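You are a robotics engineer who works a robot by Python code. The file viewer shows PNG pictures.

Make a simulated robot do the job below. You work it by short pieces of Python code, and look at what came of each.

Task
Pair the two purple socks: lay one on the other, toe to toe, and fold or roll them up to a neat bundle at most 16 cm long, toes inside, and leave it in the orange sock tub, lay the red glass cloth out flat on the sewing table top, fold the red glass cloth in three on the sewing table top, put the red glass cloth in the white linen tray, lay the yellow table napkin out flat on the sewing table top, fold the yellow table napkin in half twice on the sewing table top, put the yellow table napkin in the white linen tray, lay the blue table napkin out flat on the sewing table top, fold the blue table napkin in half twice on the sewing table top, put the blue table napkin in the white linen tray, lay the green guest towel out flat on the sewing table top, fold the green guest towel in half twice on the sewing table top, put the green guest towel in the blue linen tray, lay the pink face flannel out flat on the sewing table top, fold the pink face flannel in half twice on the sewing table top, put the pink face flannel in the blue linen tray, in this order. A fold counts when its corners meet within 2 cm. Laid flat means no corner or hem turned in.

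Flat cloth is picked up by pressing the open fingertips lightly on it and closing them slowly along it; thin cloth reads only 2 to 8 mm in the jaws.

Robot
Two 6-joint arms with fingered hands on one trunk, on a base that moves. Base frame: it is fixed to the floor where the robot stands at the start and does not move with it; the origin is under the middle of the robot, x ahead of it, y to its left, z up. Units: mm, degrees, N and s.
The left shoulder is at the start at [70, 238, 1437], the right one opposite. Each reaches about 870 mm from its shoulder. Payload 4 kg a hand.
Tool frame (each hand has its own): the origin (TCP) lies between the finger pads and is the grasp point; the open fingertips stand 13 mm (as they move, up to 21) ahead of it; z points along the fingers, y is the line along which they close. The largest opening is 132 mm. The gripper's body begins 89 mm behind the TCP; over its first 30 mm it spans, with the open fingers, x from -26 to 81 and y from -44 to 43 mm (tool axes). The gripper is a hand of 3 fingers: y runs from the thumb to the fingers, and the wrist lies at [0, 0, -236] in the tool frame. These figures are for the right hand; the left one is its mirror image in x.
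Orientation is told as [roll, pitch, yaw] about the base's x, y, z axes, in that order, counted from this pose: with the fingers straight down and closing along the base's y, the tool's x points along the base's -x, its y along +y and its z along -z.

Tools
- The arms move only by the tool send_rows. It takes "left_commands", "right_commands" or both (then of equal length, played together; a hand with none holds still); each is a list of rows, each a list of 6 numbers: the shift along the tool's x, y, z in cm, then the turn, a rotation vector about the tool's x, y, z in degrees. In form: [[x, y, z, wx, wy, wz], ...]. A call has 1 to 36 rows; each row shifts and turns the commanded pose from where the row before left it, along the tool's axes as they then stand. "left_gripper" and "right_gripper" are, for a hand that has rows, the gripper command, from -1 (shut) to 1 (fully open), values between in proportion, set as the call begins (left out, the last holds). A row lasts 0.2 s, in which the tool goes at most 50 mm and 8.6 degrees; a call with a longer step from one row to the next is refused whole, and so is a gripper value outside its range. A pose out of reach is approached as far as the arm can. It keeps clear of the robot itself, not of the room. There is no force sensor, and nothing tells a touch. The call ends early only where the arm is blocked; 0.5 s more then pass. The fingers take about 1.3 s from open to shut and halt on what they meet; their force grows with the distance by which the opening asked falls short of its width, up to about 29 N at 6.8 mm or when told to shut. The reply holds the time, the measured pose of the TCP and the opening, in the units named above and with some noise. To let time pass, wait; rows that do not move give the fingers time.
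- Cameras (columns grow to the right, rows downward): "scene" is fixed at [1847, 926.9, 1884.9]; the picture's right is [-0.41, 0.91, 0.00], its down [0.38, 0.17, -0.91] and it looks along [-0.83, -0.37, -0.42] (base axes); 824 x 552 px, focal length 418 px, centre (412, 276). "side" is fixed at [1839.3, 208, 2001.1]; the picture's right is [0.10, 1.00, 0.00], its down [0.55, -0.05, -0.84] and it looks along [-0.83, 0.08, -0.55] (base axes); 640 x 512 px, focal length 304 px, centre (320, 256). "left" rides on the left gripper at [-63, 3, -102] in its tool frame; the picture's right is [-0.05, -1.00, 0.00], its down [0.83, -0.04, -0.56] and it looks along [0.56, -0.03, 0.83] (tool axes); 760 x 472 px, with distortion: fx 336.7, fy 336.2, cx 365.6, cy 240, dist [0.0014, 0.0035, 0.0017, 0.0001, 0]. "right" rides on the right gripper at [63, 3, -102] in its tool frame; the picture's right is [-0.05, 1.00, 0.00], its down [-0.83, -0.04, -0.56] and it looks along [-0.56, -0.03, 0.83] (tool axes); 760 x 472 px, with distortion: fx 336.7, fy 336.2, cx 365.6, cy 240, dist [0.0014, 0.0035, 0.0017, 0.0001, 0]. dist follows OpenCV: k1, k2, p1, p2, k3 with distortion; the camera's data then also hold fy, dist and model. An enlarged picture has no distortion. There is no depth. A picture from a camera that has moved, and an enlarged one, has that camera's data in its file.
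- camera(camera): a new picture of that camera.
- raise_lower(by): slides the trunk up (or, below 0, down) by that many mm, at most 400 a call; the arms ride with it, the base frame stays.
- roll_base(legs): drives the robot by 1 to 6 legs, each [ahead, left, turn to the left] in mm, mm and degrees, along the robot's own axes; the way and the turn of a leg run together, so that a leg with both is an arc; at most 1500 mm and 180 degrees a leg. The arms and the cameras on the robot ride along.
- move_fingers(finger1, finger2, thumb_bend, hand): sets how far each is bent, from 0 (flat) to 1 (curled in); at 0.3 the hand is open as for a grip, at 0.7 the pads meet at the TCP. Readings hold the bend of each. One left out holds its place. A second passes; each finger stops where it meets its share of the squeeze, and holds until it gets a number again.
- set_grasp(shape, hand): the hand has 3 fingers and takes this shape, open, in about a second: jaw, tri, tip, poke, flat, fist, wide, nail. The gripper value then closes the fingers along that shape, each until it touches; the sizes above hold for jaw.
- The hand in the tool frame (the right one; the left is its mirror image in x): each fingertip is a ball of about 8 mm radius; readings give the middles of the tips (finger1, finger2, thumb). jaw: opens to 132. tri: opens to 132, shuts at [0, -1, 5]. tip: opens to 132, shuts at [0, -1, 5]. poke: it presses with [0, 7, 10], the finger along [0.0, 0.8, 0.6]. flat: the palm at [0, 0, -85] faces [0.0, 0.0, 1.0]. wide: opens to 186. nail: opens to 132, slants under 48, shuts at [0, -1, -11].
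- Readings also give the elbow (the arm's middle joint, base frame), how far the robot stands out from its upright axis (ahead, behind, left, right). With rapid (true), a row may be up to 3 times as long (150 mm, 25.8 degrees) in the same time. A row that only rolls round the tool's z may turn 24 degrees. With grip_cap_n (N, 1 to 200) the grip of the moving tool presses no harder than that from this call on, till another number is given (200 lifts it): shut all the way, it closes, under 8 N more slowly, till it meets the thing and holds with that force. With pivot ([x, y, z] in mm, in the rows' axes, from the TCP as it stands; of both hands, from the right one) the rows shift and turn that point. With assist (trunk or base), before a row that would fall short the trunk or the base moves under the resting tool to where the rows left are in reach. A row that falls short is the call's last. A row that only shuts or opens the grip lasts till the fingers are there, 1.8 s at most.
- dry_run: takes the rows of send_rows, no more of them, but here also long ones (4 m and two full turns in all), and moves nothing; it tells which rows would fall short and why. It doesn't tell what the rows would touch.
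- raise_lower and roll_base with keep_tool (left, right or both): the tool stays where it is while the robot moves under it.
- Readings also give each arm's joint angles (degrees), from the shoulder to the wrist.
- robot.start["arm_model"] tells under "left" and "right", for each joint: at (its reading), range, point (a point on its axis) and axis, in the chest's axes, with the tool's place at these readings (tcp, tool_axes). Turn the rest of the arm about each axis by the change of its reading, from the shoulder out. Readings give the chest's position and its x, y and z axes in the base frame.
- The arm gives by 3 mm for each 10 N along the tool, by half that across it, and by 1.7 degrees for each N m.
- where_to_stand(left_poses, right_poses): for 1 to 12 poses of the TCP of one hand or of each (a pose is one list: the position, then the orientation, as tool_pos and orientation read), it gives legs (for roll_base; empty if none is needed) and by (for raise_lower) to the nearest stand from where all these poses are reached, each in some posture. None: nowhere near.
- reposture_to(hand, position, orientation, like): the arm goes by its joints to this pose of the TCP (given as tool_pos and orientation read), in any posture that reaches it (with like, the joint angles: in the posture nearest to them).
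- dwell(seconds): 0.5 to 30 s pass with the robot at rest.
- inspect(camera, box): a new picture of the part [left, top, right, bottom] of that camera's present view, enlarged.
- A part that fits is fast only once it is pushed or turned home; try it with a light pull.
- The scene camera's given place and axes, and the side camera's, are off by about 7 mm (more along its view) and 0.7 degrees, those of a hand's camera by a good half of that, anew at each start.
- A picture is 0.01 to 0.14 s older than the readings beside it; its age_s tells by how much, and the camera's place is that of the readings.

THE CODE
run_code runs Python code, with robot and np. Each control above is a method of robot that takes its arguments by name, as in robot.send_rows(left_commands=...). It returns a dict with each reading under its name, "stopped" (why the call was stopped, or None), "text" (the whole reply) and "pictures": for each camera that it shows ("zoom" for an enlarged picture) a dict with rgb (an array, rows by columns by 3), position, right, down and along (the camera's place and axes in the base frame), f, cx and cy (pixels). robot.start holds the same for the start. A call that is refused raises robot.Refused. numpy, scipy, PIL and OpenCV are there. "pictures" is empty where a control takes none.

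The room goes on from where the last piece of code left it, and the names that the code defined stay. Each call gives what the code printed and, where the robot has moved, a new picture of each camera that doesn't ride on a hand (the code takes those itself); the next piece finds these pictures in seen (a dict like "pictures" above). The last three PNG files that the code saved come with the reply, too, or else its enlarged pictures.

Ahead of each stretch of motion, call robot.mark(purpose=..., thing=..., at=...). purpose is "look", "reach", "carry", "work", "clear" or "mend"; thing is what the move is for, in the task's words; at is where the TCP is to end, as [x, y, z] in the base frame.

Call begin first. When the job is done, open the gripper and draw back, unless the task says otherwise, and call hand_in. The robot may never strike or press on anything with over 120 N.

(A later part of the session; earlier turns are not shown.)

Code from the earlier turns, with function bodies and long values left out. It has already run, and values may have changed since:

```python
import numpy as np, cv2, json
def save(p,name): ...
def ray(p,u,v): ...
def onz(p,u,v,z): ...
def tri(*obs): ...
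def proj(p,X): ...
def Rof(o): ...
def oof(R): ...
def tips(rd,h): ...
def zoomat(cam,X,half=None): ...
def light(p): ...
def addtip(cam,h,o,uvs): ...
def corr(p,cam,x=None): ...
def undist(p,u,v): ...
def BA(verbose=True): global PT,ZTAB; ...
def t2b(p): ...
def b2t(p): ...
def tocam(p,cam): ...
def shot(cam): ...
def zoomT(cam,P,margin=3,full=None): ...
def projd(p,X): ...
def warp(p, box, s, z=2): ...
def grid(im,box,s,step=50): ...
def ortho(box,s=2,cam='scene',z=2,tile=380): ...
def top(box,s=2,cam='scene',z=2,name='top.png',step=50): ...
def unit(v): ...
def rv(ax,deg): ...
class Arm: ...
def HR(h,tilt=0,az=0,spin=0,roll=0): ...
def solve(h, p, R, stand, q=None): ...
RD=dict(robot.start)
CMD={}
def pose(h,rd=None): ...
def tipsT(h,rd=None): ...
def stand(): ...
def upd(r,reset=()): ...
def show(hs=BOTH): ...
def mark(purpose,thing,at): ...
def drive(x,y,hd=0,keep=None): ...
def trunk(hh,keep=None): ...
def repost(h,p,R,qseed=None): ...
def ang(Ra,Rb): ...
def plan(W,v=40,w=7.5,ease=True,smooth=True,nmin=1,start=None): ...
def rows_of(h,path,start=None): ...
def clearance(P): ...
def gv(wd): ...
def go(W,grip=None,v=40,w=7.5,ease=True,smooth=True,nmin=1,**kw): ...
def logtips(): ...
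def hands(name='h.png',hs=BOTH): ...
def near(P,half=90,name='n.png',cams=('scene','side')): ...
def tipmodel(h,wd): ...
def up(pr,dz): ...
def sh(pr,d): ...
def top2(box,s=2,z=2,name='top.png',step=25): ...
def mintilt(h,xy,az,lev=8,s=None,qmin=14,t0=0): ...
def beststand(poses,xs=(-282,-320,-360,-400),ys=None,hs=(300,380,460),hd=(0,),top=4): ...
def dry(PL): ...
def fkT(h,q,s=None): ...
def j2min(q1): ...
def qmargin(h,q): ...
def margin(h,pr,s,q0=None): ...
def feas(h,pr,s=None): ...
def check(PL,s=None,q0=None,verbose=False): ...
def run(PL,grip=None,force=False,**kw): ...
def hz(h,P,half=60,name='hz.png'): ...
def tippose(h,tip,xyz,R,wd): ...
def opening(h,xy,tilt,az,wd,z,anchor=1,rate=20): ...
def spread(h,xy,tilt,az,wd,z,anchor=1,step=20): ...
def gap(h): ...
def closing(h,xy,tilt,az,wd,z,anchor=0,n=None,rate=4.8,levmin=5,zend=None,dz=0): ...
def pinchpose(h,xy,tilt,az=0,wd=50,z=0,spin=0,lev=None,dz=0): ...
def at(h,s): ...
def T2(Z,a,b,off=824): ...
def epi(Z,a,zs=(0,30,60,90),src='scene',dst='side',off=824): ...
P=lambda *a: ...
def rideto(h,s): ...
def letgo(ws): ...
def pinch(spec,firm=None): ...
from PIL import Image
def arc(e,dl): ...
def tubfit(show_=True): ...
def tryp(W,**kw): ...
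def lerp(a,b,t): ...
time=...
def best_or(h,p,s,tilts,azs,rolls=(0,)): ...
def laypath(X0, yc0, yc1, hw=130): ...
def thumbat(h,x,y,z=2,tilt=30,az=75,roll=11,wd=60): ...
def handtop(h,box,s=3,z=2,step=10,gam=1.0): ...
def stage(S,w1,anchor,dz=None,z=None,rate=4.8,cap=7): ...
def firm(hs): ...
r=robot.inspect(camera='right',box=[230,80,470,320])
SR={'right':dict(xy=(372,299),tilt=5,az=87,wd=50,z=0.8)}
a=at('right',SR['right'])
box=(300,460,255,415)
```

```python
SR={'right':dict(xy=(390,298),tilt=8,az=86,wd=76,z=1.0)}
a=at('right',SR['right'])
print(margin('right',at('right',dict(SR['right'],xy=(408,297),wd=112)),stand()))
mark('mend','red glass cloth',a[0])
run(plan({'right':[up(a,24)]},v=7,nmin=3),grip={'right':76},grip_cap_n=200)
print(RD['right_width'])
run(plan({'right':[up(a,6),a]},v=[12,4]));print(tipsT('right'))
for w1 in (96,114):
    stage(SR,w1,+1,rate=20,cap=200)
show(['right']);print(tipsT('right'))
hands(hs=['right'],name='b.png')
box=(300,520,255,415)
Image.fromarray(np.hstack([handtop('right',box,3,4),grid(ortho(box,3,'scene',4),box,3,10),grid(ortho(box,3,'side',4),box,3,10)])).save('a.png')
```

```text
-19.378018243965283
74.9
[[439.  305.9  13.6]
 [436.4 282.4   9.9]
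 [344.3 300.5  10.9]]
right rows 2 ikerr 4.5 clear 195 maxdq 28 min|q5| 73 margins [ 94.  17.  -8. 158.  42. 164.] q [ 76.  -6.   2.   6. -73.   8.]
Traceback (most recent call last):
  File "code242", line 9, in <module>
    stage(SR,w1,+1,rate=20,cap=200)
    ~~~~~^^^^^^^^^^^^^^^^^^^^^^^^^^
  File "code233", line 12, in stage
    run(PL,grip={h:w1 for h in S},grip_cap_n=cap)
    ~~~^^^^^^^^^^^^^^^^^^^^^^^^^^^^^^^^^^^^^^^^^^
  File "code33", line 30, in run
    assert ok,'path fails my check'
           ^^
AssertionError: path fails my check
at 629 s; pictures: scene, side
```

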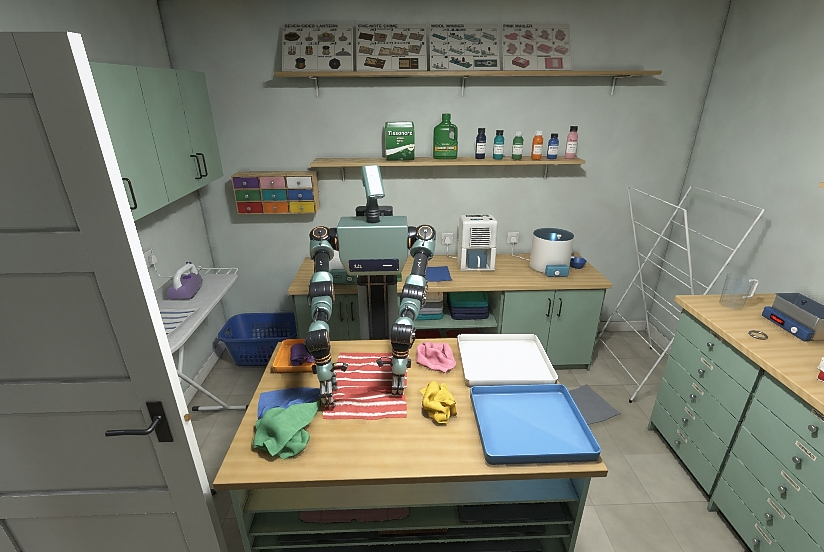

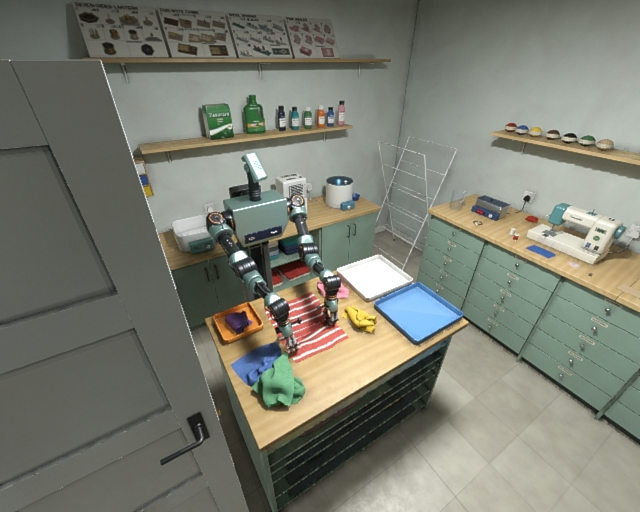

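```python
def stage(S,w1,anchor,dz=None,z=None,rate=4.8,cap=7):
    """slow partial closing from S[h]['wd'] to w1; updates the specs"""
    n=max(int(np.ceil(abs(s['wd']-w1)/rate)) for s in S.values())+1;PL={};new={}
    for h,s in S.items():
        R=HR(h,s['tilt'],s['az']);yv=R[:2,1]/np.linalg.norm(R[:2,1]);L=[]
        d0=s.get('dz',0);d1=d0 if dz is None else dz;z0=s['z'];z1=z0 if z is None else z
        for i in range(n):
            wi=max(s['wd']-rate*(i+1),w1) if w1<s['wd'] else min(s['wd']+rate*(i+1),w1)
            f=min(1,(i+1)/2);ff=(i+1)/n
            c=np.array(s['xy'],float)-anchor*yv*(s['wd']-wi)/2
            L.append(pinchpose(h,c,s['tilt'],s['az'],z=z0+(z1-z0)*ff,lev=max(wi,5),dz=(d0+(d1-d0)*f)*min(1,0.25+wi/30)))
        PL[h]=L;new[h]=dict(xy=tuple(c),wd=w1,dz=d1,z=z1)
    run(PL,grip={h:w1 for h in S},grip_cap_n=cap)
    for h in S: S[h].update(new[h])
SR={'right':dict(xy=(390,298),tilt=8,az=86,wd=76,z=1.0)}
for w1 in (98,118):
    stage(SR,w1,0,rate=22,cap=200)
show(['right']);print(tipsT('right'))
hands(hs=['right'],name='b.png')
box=(280,520,255,415)
Image.fromarray(np.hstack([handtop('right',box,3,4),grid(ortho(box,3,'scene',4),box,3,10),grid(ortho(box,3,'side',4),box,3,10)])).save('a.png')
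```

```text
right tcp [392.6 296.   15.8] err [ 2.2 -1.3  1.4] ang 0.3 w 116.3 tipz [4.1 2.  2.2] q [ 63.  -6.  26.   5. -87.   9.]
stand [-296.9  434.3    0.2  401.4] t 631.2
[[460.4 304.1  12.1]
 [459.5 280.   10. ]
 [323.6 301.9  10.2]]
at 631 s; pictures: scene, side, b.png, a.png
```

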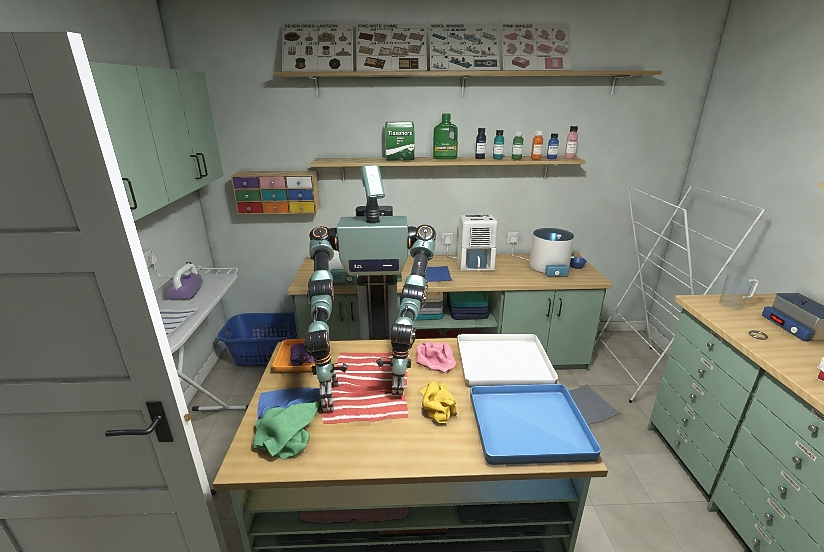

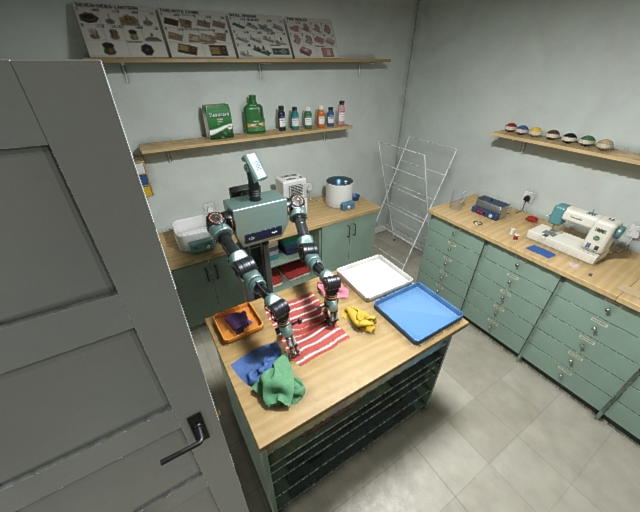

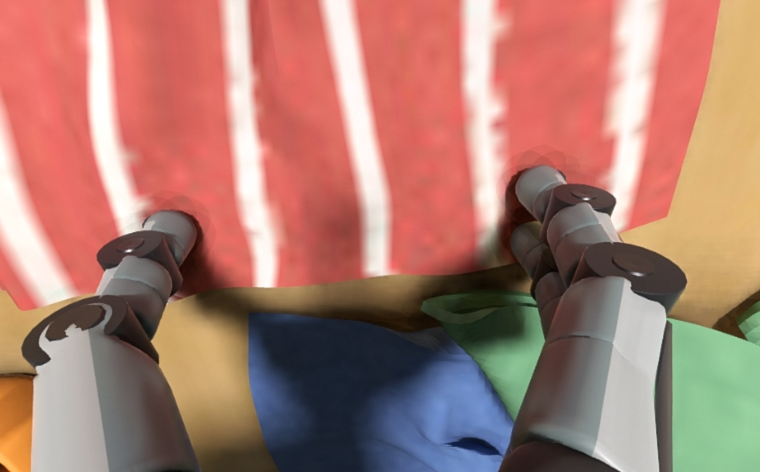

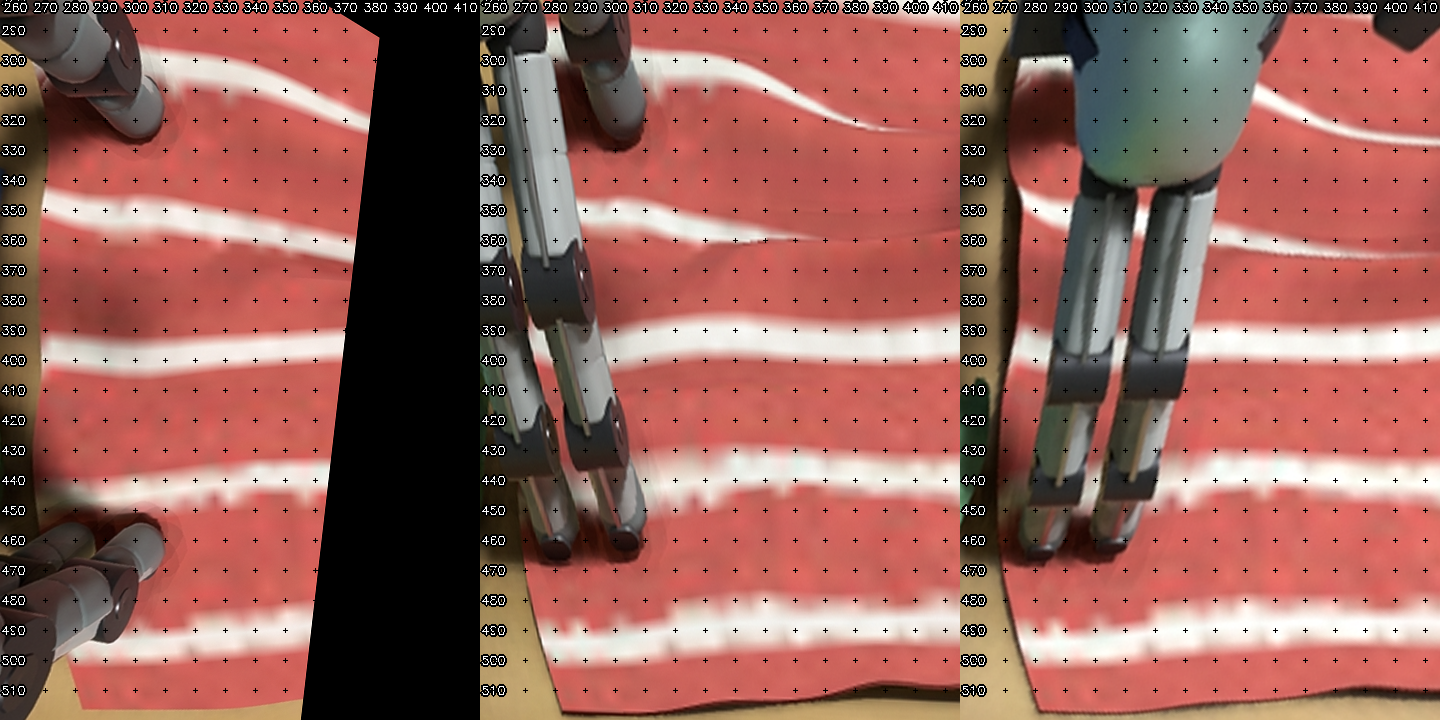

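```python
SR={'right':dict(xy=(374,296),tilt=6,az=87,wd=62,z=0.8)}
a=at('right',SR['right'])
mark('reach','red glass cloth',a[0])
run(plan({'right':[up(CMD['right'],12)]},v=12,ease=False))
run(plan({'right':[up(a,14)]},v=9,nmin=4),grip={'right':62},grip_cap_n=200)
run(plan({'right':[up(a,5),a]},v=[9,4]));print(tipsT('right'),RD['right_width'])
stage(SR,20,0);show(['right'])
hands(hs=['right'],name='b.png')
box=(280,520,255,415)
Image.fromarray(np.hstack([handtop('right',box,3,4),grid(ortho(box,3,'scene',4),box,3,10),grid(ortho(box,3,'side',4),box,3,10)])).save('a.png')
```

```text
[[414.3 307.4  12.8]
 [413.3 282.2  10.4]
 [333.6 298.5  11.2]] 62.2
right tcp [375.2 295.7  15.4] err [1.  0.2 1.4] ang 0.4 w 15.3 tipz [4.4 3.5 3.5] q [ 52.  -7.  47.   1. -94.   9.]
stand [-296.   436.2    0.2  402.8] t 638.3
at 638 s; pictures: scene, side, b.png, a.png
```

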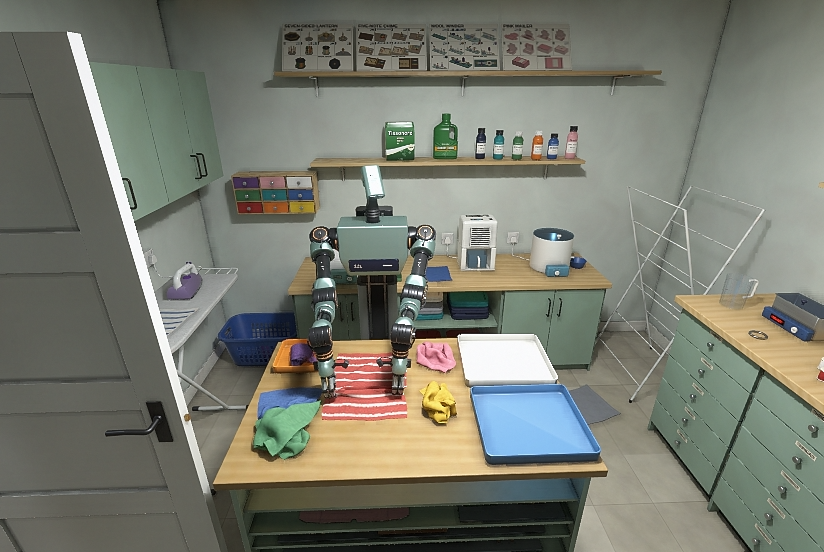

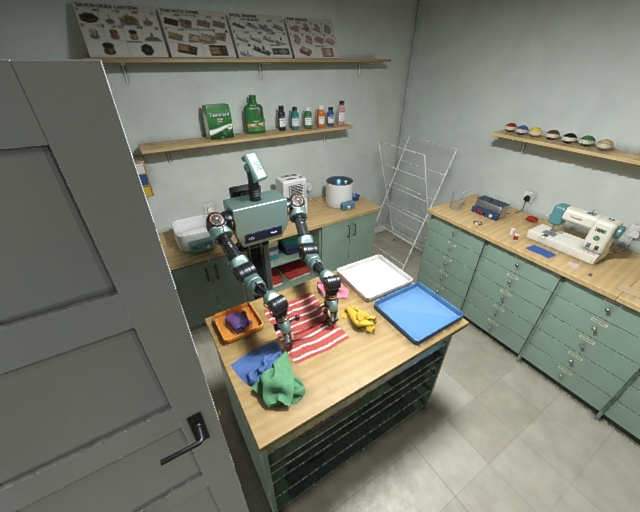

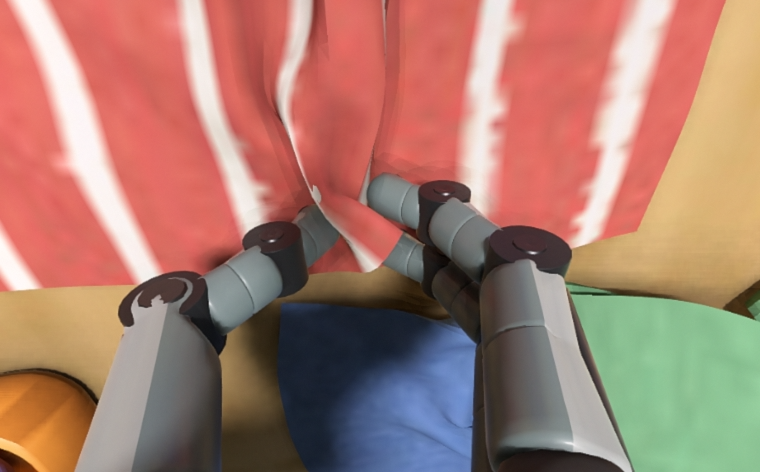

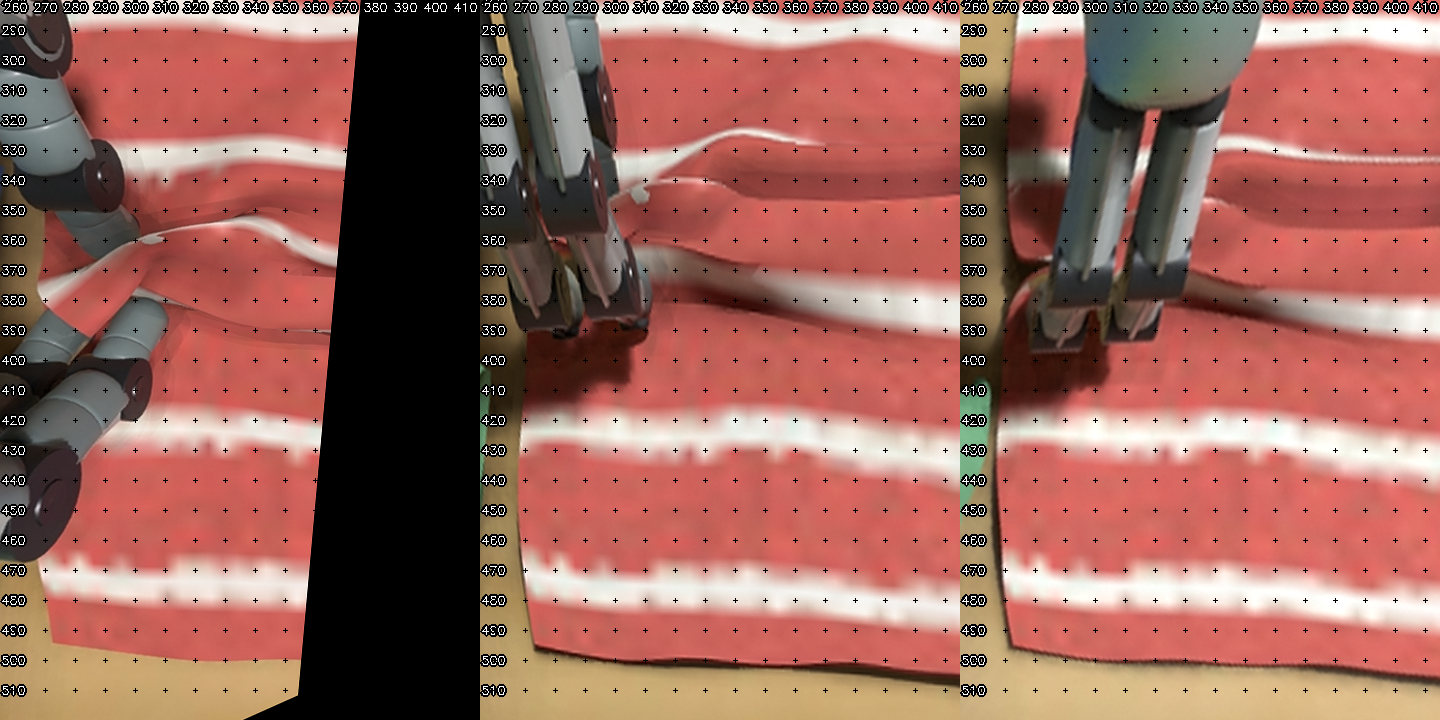

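```python
stage(SR,0,0,z=1.5);firm(['right'])
mark('work','red glass cloth',P(150,305,25))
W={h:[sh(CMD[h],[-6,0,30])] for h in ('left','right')}
run(plan(W,v=10));show(['left','right']);print(gap('left'),gap('right'))
top2((40,520,220,640),1.6,2,'a.png')
hands(name='h.png')
```

```text
gaps {'right': array([13.8, 14. ])}
left tcp [370.4 533.7  41.9] err [ 2.3 -1.7 -2.7] ang 0.1 w 3.5 tipz [31.3 30.9 31.3] q [ 51. -13.  52.  -4. -98.   9.]
right tcp [369.  294.2  43.4] err [ 1.  -1.3 -1.3] ang 0.3 w 6.7 tipz [33.8 31.3 33.9] q [  49.   -8.   58.   -0. -100.    9.]
stand [-293.6  435.8    0.2  403.1] t 642.1
[12.1 12. ] [14.2 13.4]
at 642 s; pictures: scene, side, a.png, h.png
```

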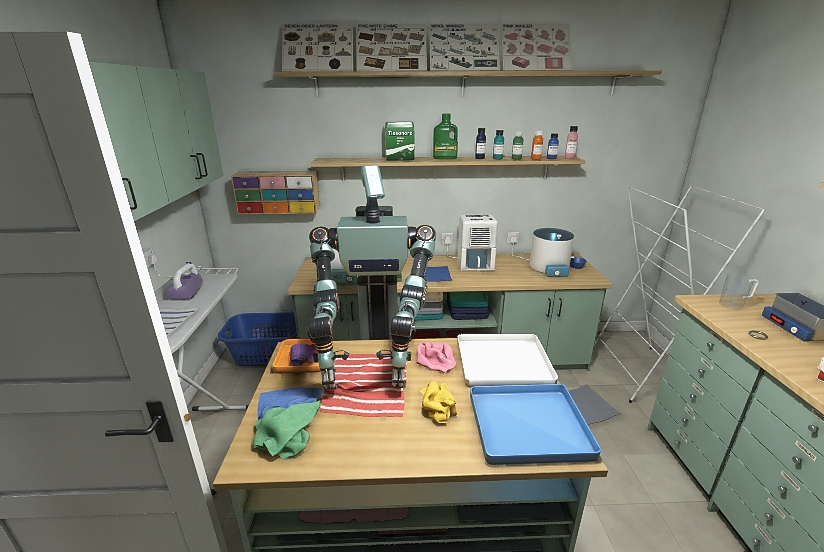

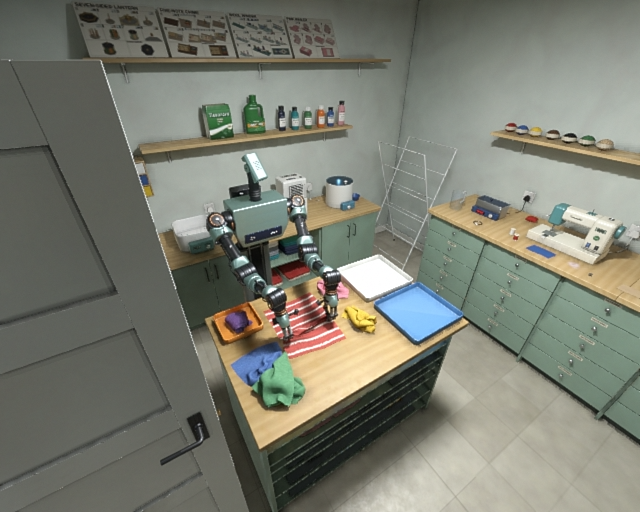

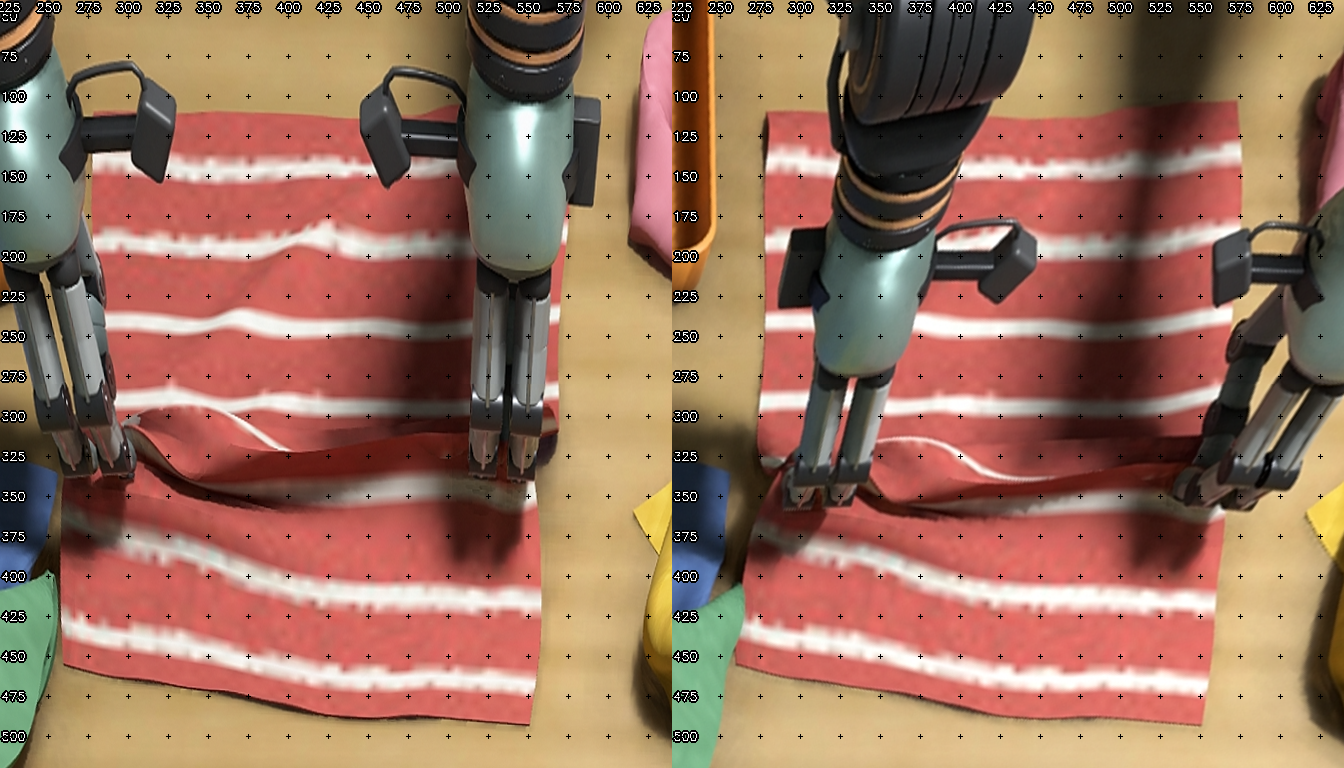

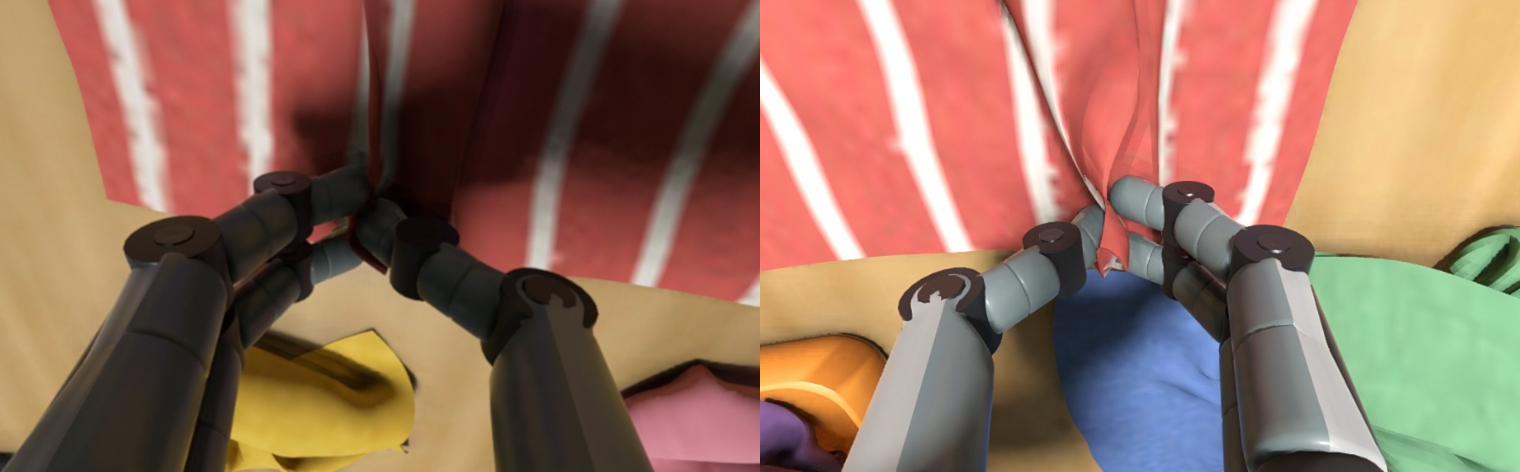

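```python
s=stand()
for hh in (403,450):
  for roll in (15,25,35):
    print(hh,roll,[(t,round(float(min(margin('right',(P(146,305,22),HR('right',t,88,0,roll)),s[:3]+(hh,)),margin('left',(P(119,547,20),HR('left',t,88,0,roll)),s[:3]+(hh,)))),1)) for t in (8,14,20,26,32)])
```

```text
403 15 [(8, -136.1), (14, -62.4), (20, -17.4), (26, 0.6), (32, 11.5)]
403 25 [(8, -183.2), (14, -95.1), (20, -24.7), (26, -3.1), (32, 9.0)]
403 35 [(8, -195.2), (14, -108.7), (20, -36.7), (26, -6.1), (32, 7.6)]
450 15 [(8, -94.5), (14, -31.4), (20, -11.9), (26, 3.4), (32, 15.2)]
450 25 [(8, -121.5), (14, -56.4), (20, -16.7), (26, 0.8), (32, 13.0)]
450 35 [(8, -125.7), (14, -66.2), (20, -19.8), (26, -1.0), (32, 11.9)]
at 642 s; pictures: none, as the robot has not moved
```

```python
W={'right':[(P(325,298,78),HR('right',11,87,0,8)),(P(262,301,90),HR('right',19,88,0,18)),(P(198,304,74),HR('right',26,88,0,26)),(P(160,305,42),HR('right',30,88,0,30))],
   'left':[(P(322,538,88),HR('left',11,89,0,8)),(P(250,542,104),HR('left',19,89,0,18)),(P(178,546,84),HR('left',26,88,0,26)),(P(134,547,44),HR('left',30,88,0,30))]}
g,PL=tryp(W,v=20)
print(g,len(PL['left']))
if g:
    run(PL);time.sleep(.5)
    show(['left','right']);print(gap('left'),gap('right'))
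    top2((40,420,220,640),1.6,2,'a.png')
    Z=near([P(180,290,20),P(160,560,20)],100,'z.png')
    hands(name='h.png')
```

```text
left rows 15 ikerr 0.0 clear 96 maxdq 9 min|q5| 92 margins [ 55.  -3.  12. 139.   1. 164.] q [-11.  -5. 132.  25. -92.  -1.]
left hand would fall short: row 7, 8, 9, 10, 11, 12, 13, 14, 15 (row 7: the arm would meet the robot's body; short by 15.0 mm and 3.0 degrees; another posture of the arm reaches the last pose; with assist the robot looks for a place from which the rows are in 
False 15
at 642 s; pictures: scene, side
```

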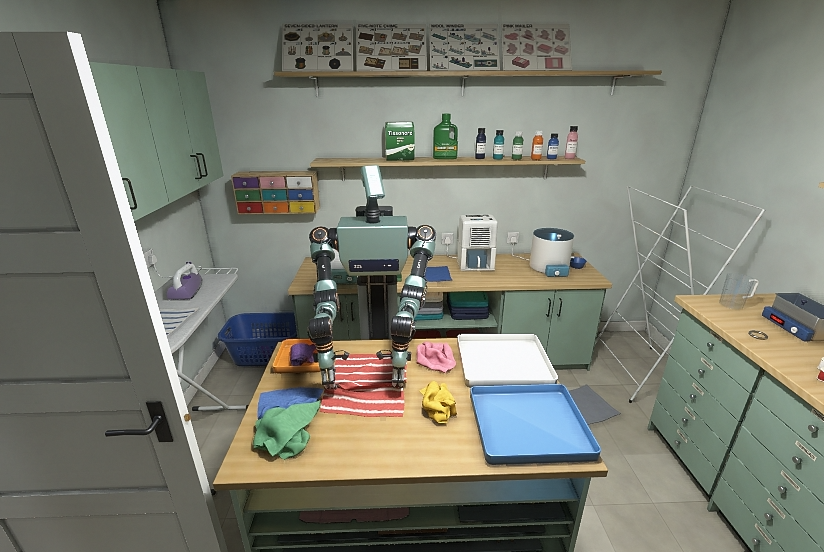

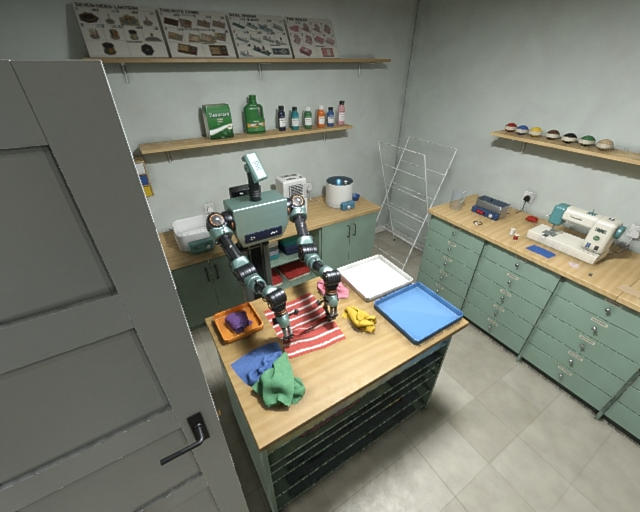

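```python
W={'right':[(P(325,298,78),HR('right',17,87,0,6)),(P(262,301,90),HR('right',26,88,0,15)),(P(198,304,74),HR('right',30,88,0,24)),(P(160,305,42),HR('right',30,88,0,30))],
   'left':[(P(322,538,88),HR('left',21,89,0,6)),(P(250,542,104),HR('left',31,89,0,15)),(P(178,546,84),HR('left',35,88,0,24)),(P(134,547,44),HR('left',34,88,0,30))]}
g,PL=tryp(W,v=20)
print(g,len(PL['left']))
if g:
    run(PL);time.sleep(.5)
    show(['left','right']);print(gap('left'),gap('right'))
    top2((40,420,220,640),1.6,2,'a.png')
    Z=near([P(180,290,20),P(160,560,20)],100,'z.png')
    hands(name='h.png')
```

```text
True 15
left tcp [134.8 545.4  40.9] err [ 0.8 -1.6 -3.1] ang 0.2 w 3.4 tipz [38.5 28.  28.2] q [-10.   1. 130.  34. -88.   1.]
right tcp [158.8 305.2  40.5] err [-1.2  0.2 -1.5] ang 0.3 w 6.2 tipz [38.4 27.7 28.5] q [ -6.   3. 128.  31. -89.   4.]
stand [-295.8  434.4    0.2  402.2] t 645.7
[12.1 12. ] [14.2 13.4]
at 646 s; pictures: scene, side, a.png, z.png, h.png
```

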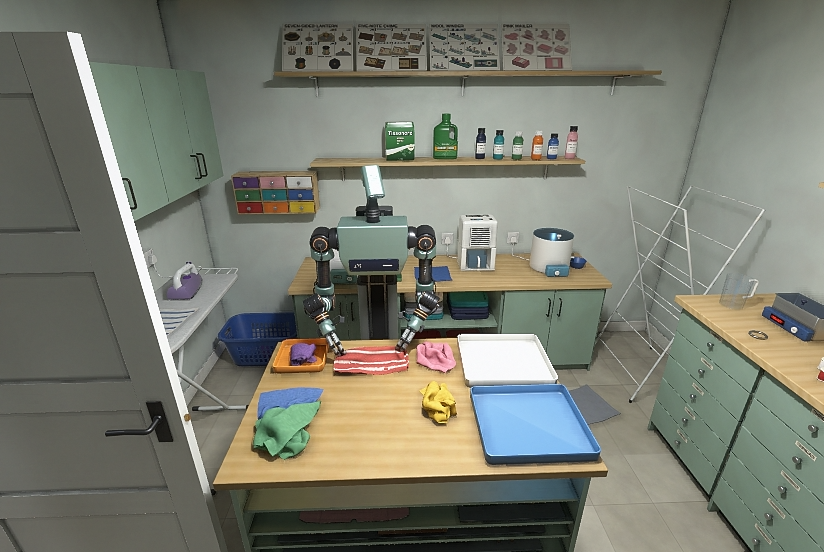

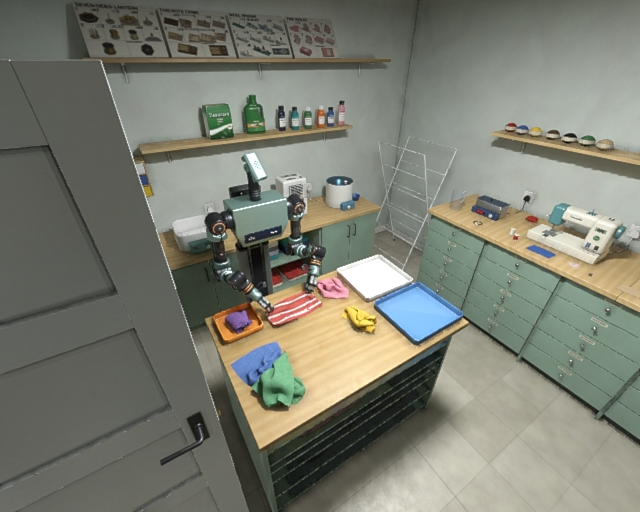

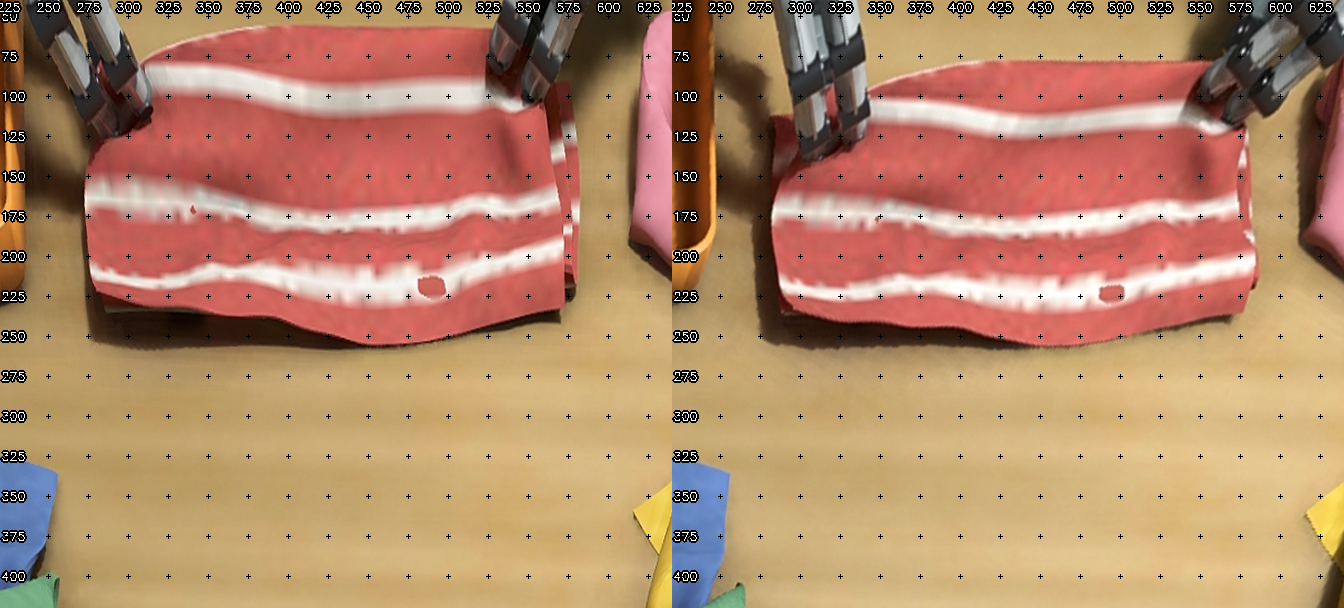

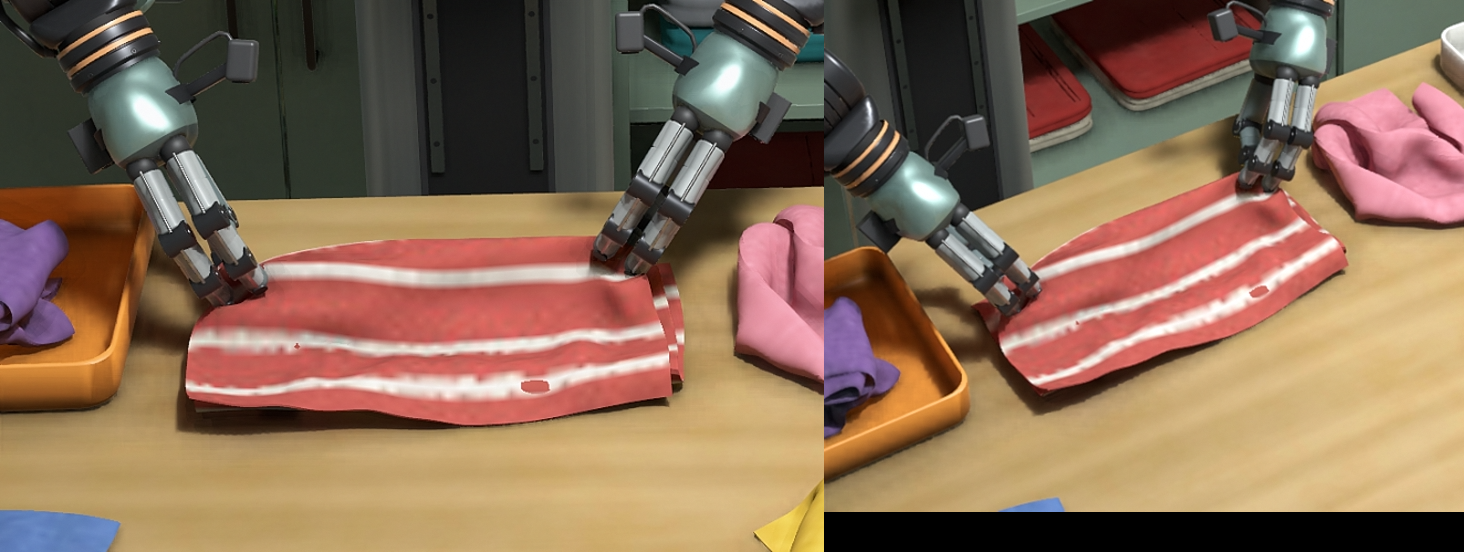

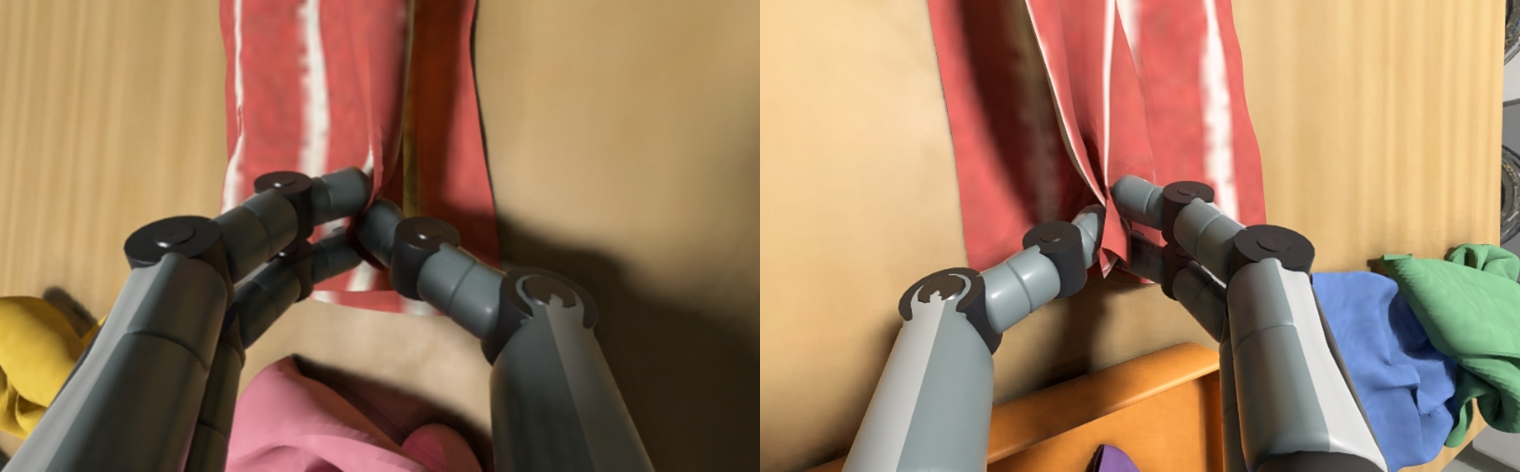

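```python
ims=[]
for h,box in (('right',(60,280,260,400)),('left',(60,280,460,600))):
    ims+= [handtop(h,box,2.6,2,gam=.7),handtop(h,box,2.6,40,gam=.7)]
Image.fromarray(np.hstack(ims)).save('a.png')
Z=near([P(180,285,15)],85,'z.png');Z=near([P(170,570,15)],85,'y.png')
```

```text
at 646 s; pictures: a.png, z.png, y.png
```

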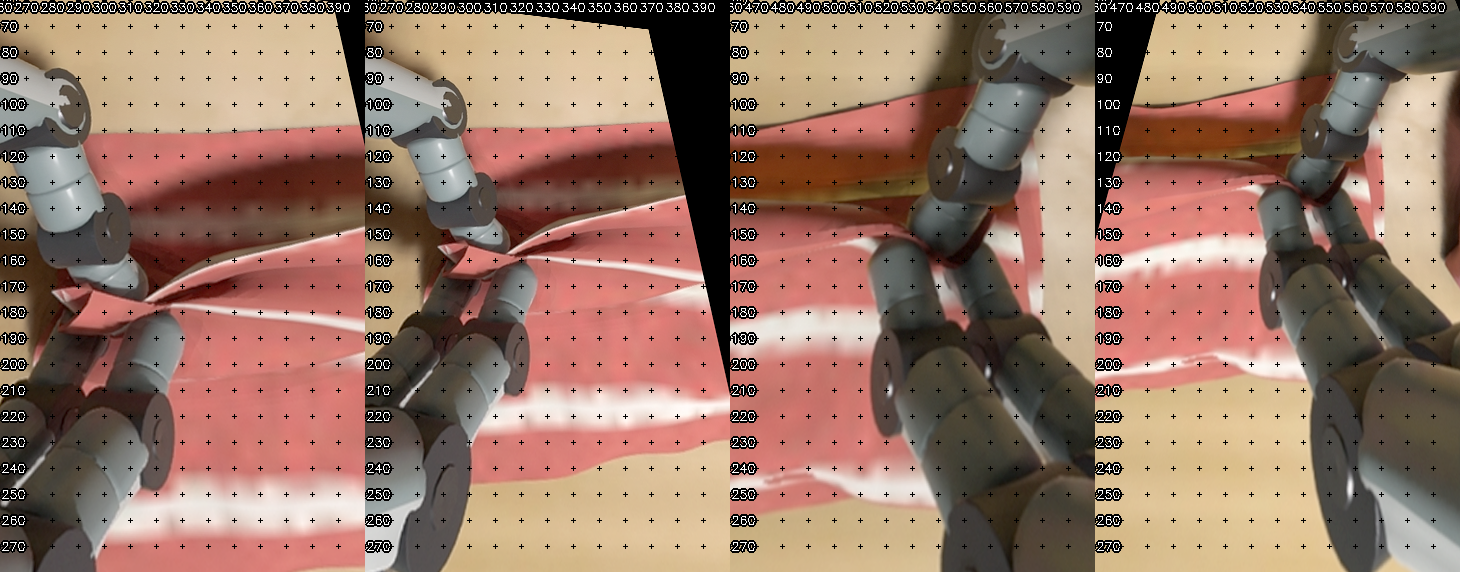

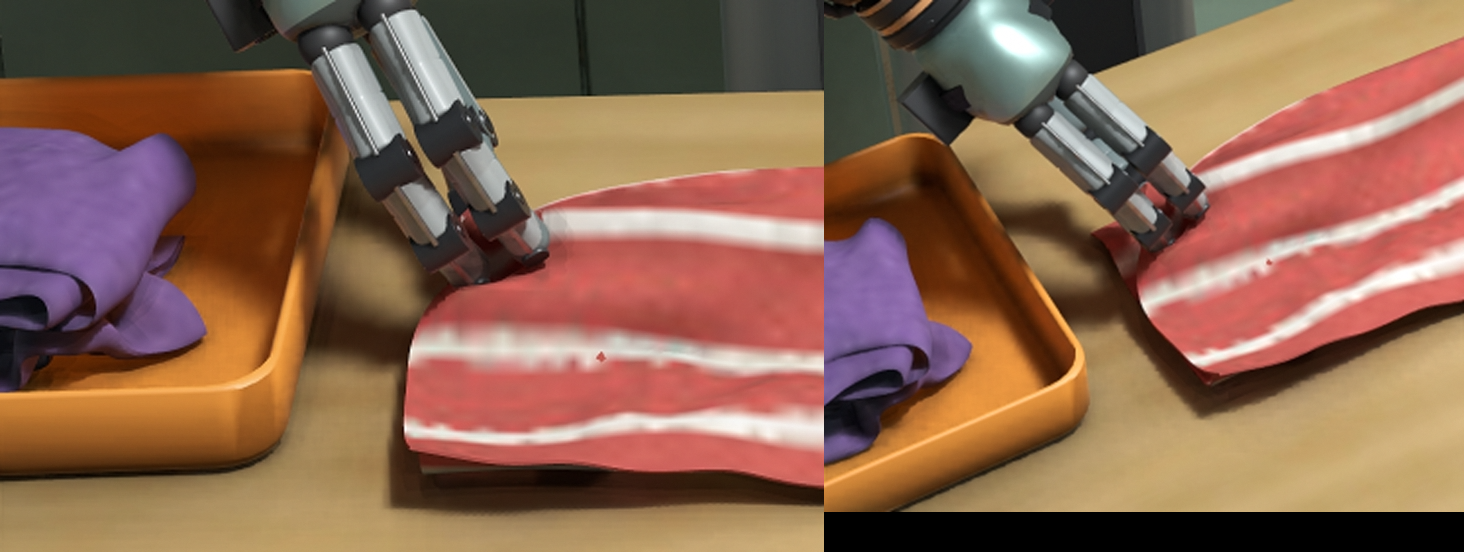

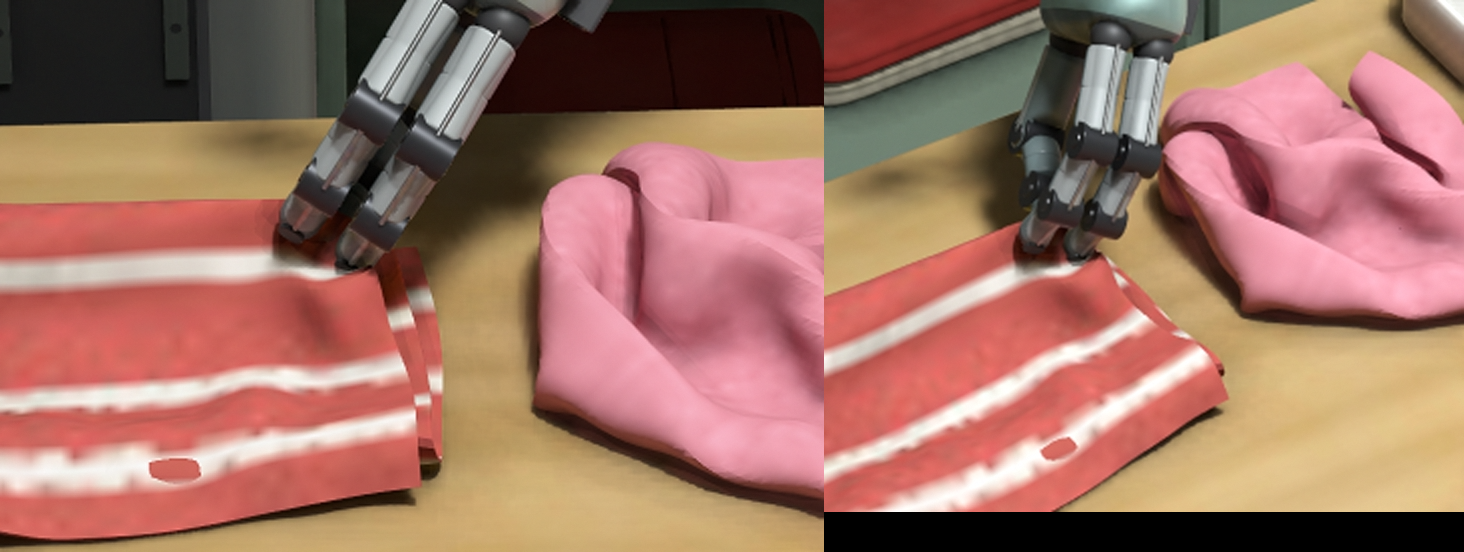

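```python
Rr=HR('right',31,88,0,42);Rl=HR('left',36,88,0,42)
W={'right':[(P(144,305,26),Rr)],'left':[(P(112,549,26),Rl)]}
g,PL=tryp(W,v=9)
print(g,len(PL['left']))
if g:
    run(PL);time.sleep(.3)
    show(['left','right']);print(gap('left'),gap('right'))
    top2((40,420,220,640),1.6,2,'a.png')
    Z=near([P(180,290,20),P(160,560,20)],100,'z.png')
    hands(name='h.png')
```

```text
True 5
left tcp [113.3 548.1  24.6] err [ 1.3 -0.9 -1.4] ang 0.2 w 3.4 tipz [23.  13.2 11. ] q [-24.   3. 132.  39. -68. -11.]
right tcp [144.2 305.6  25.1] err [ 0.2  0.6 -0.9] ang 0.3 w 6.2 tipz [23.9 14.3 11.9] q [-19.   3. 130.  33. -70.  -7.]
stand [-297.5  435.1    0.2  403.6] t 647.3
[12.1 12.4] [14.2 13.4]
at 647 s; pictures: scene, side, a.png, z.png, h.png
```

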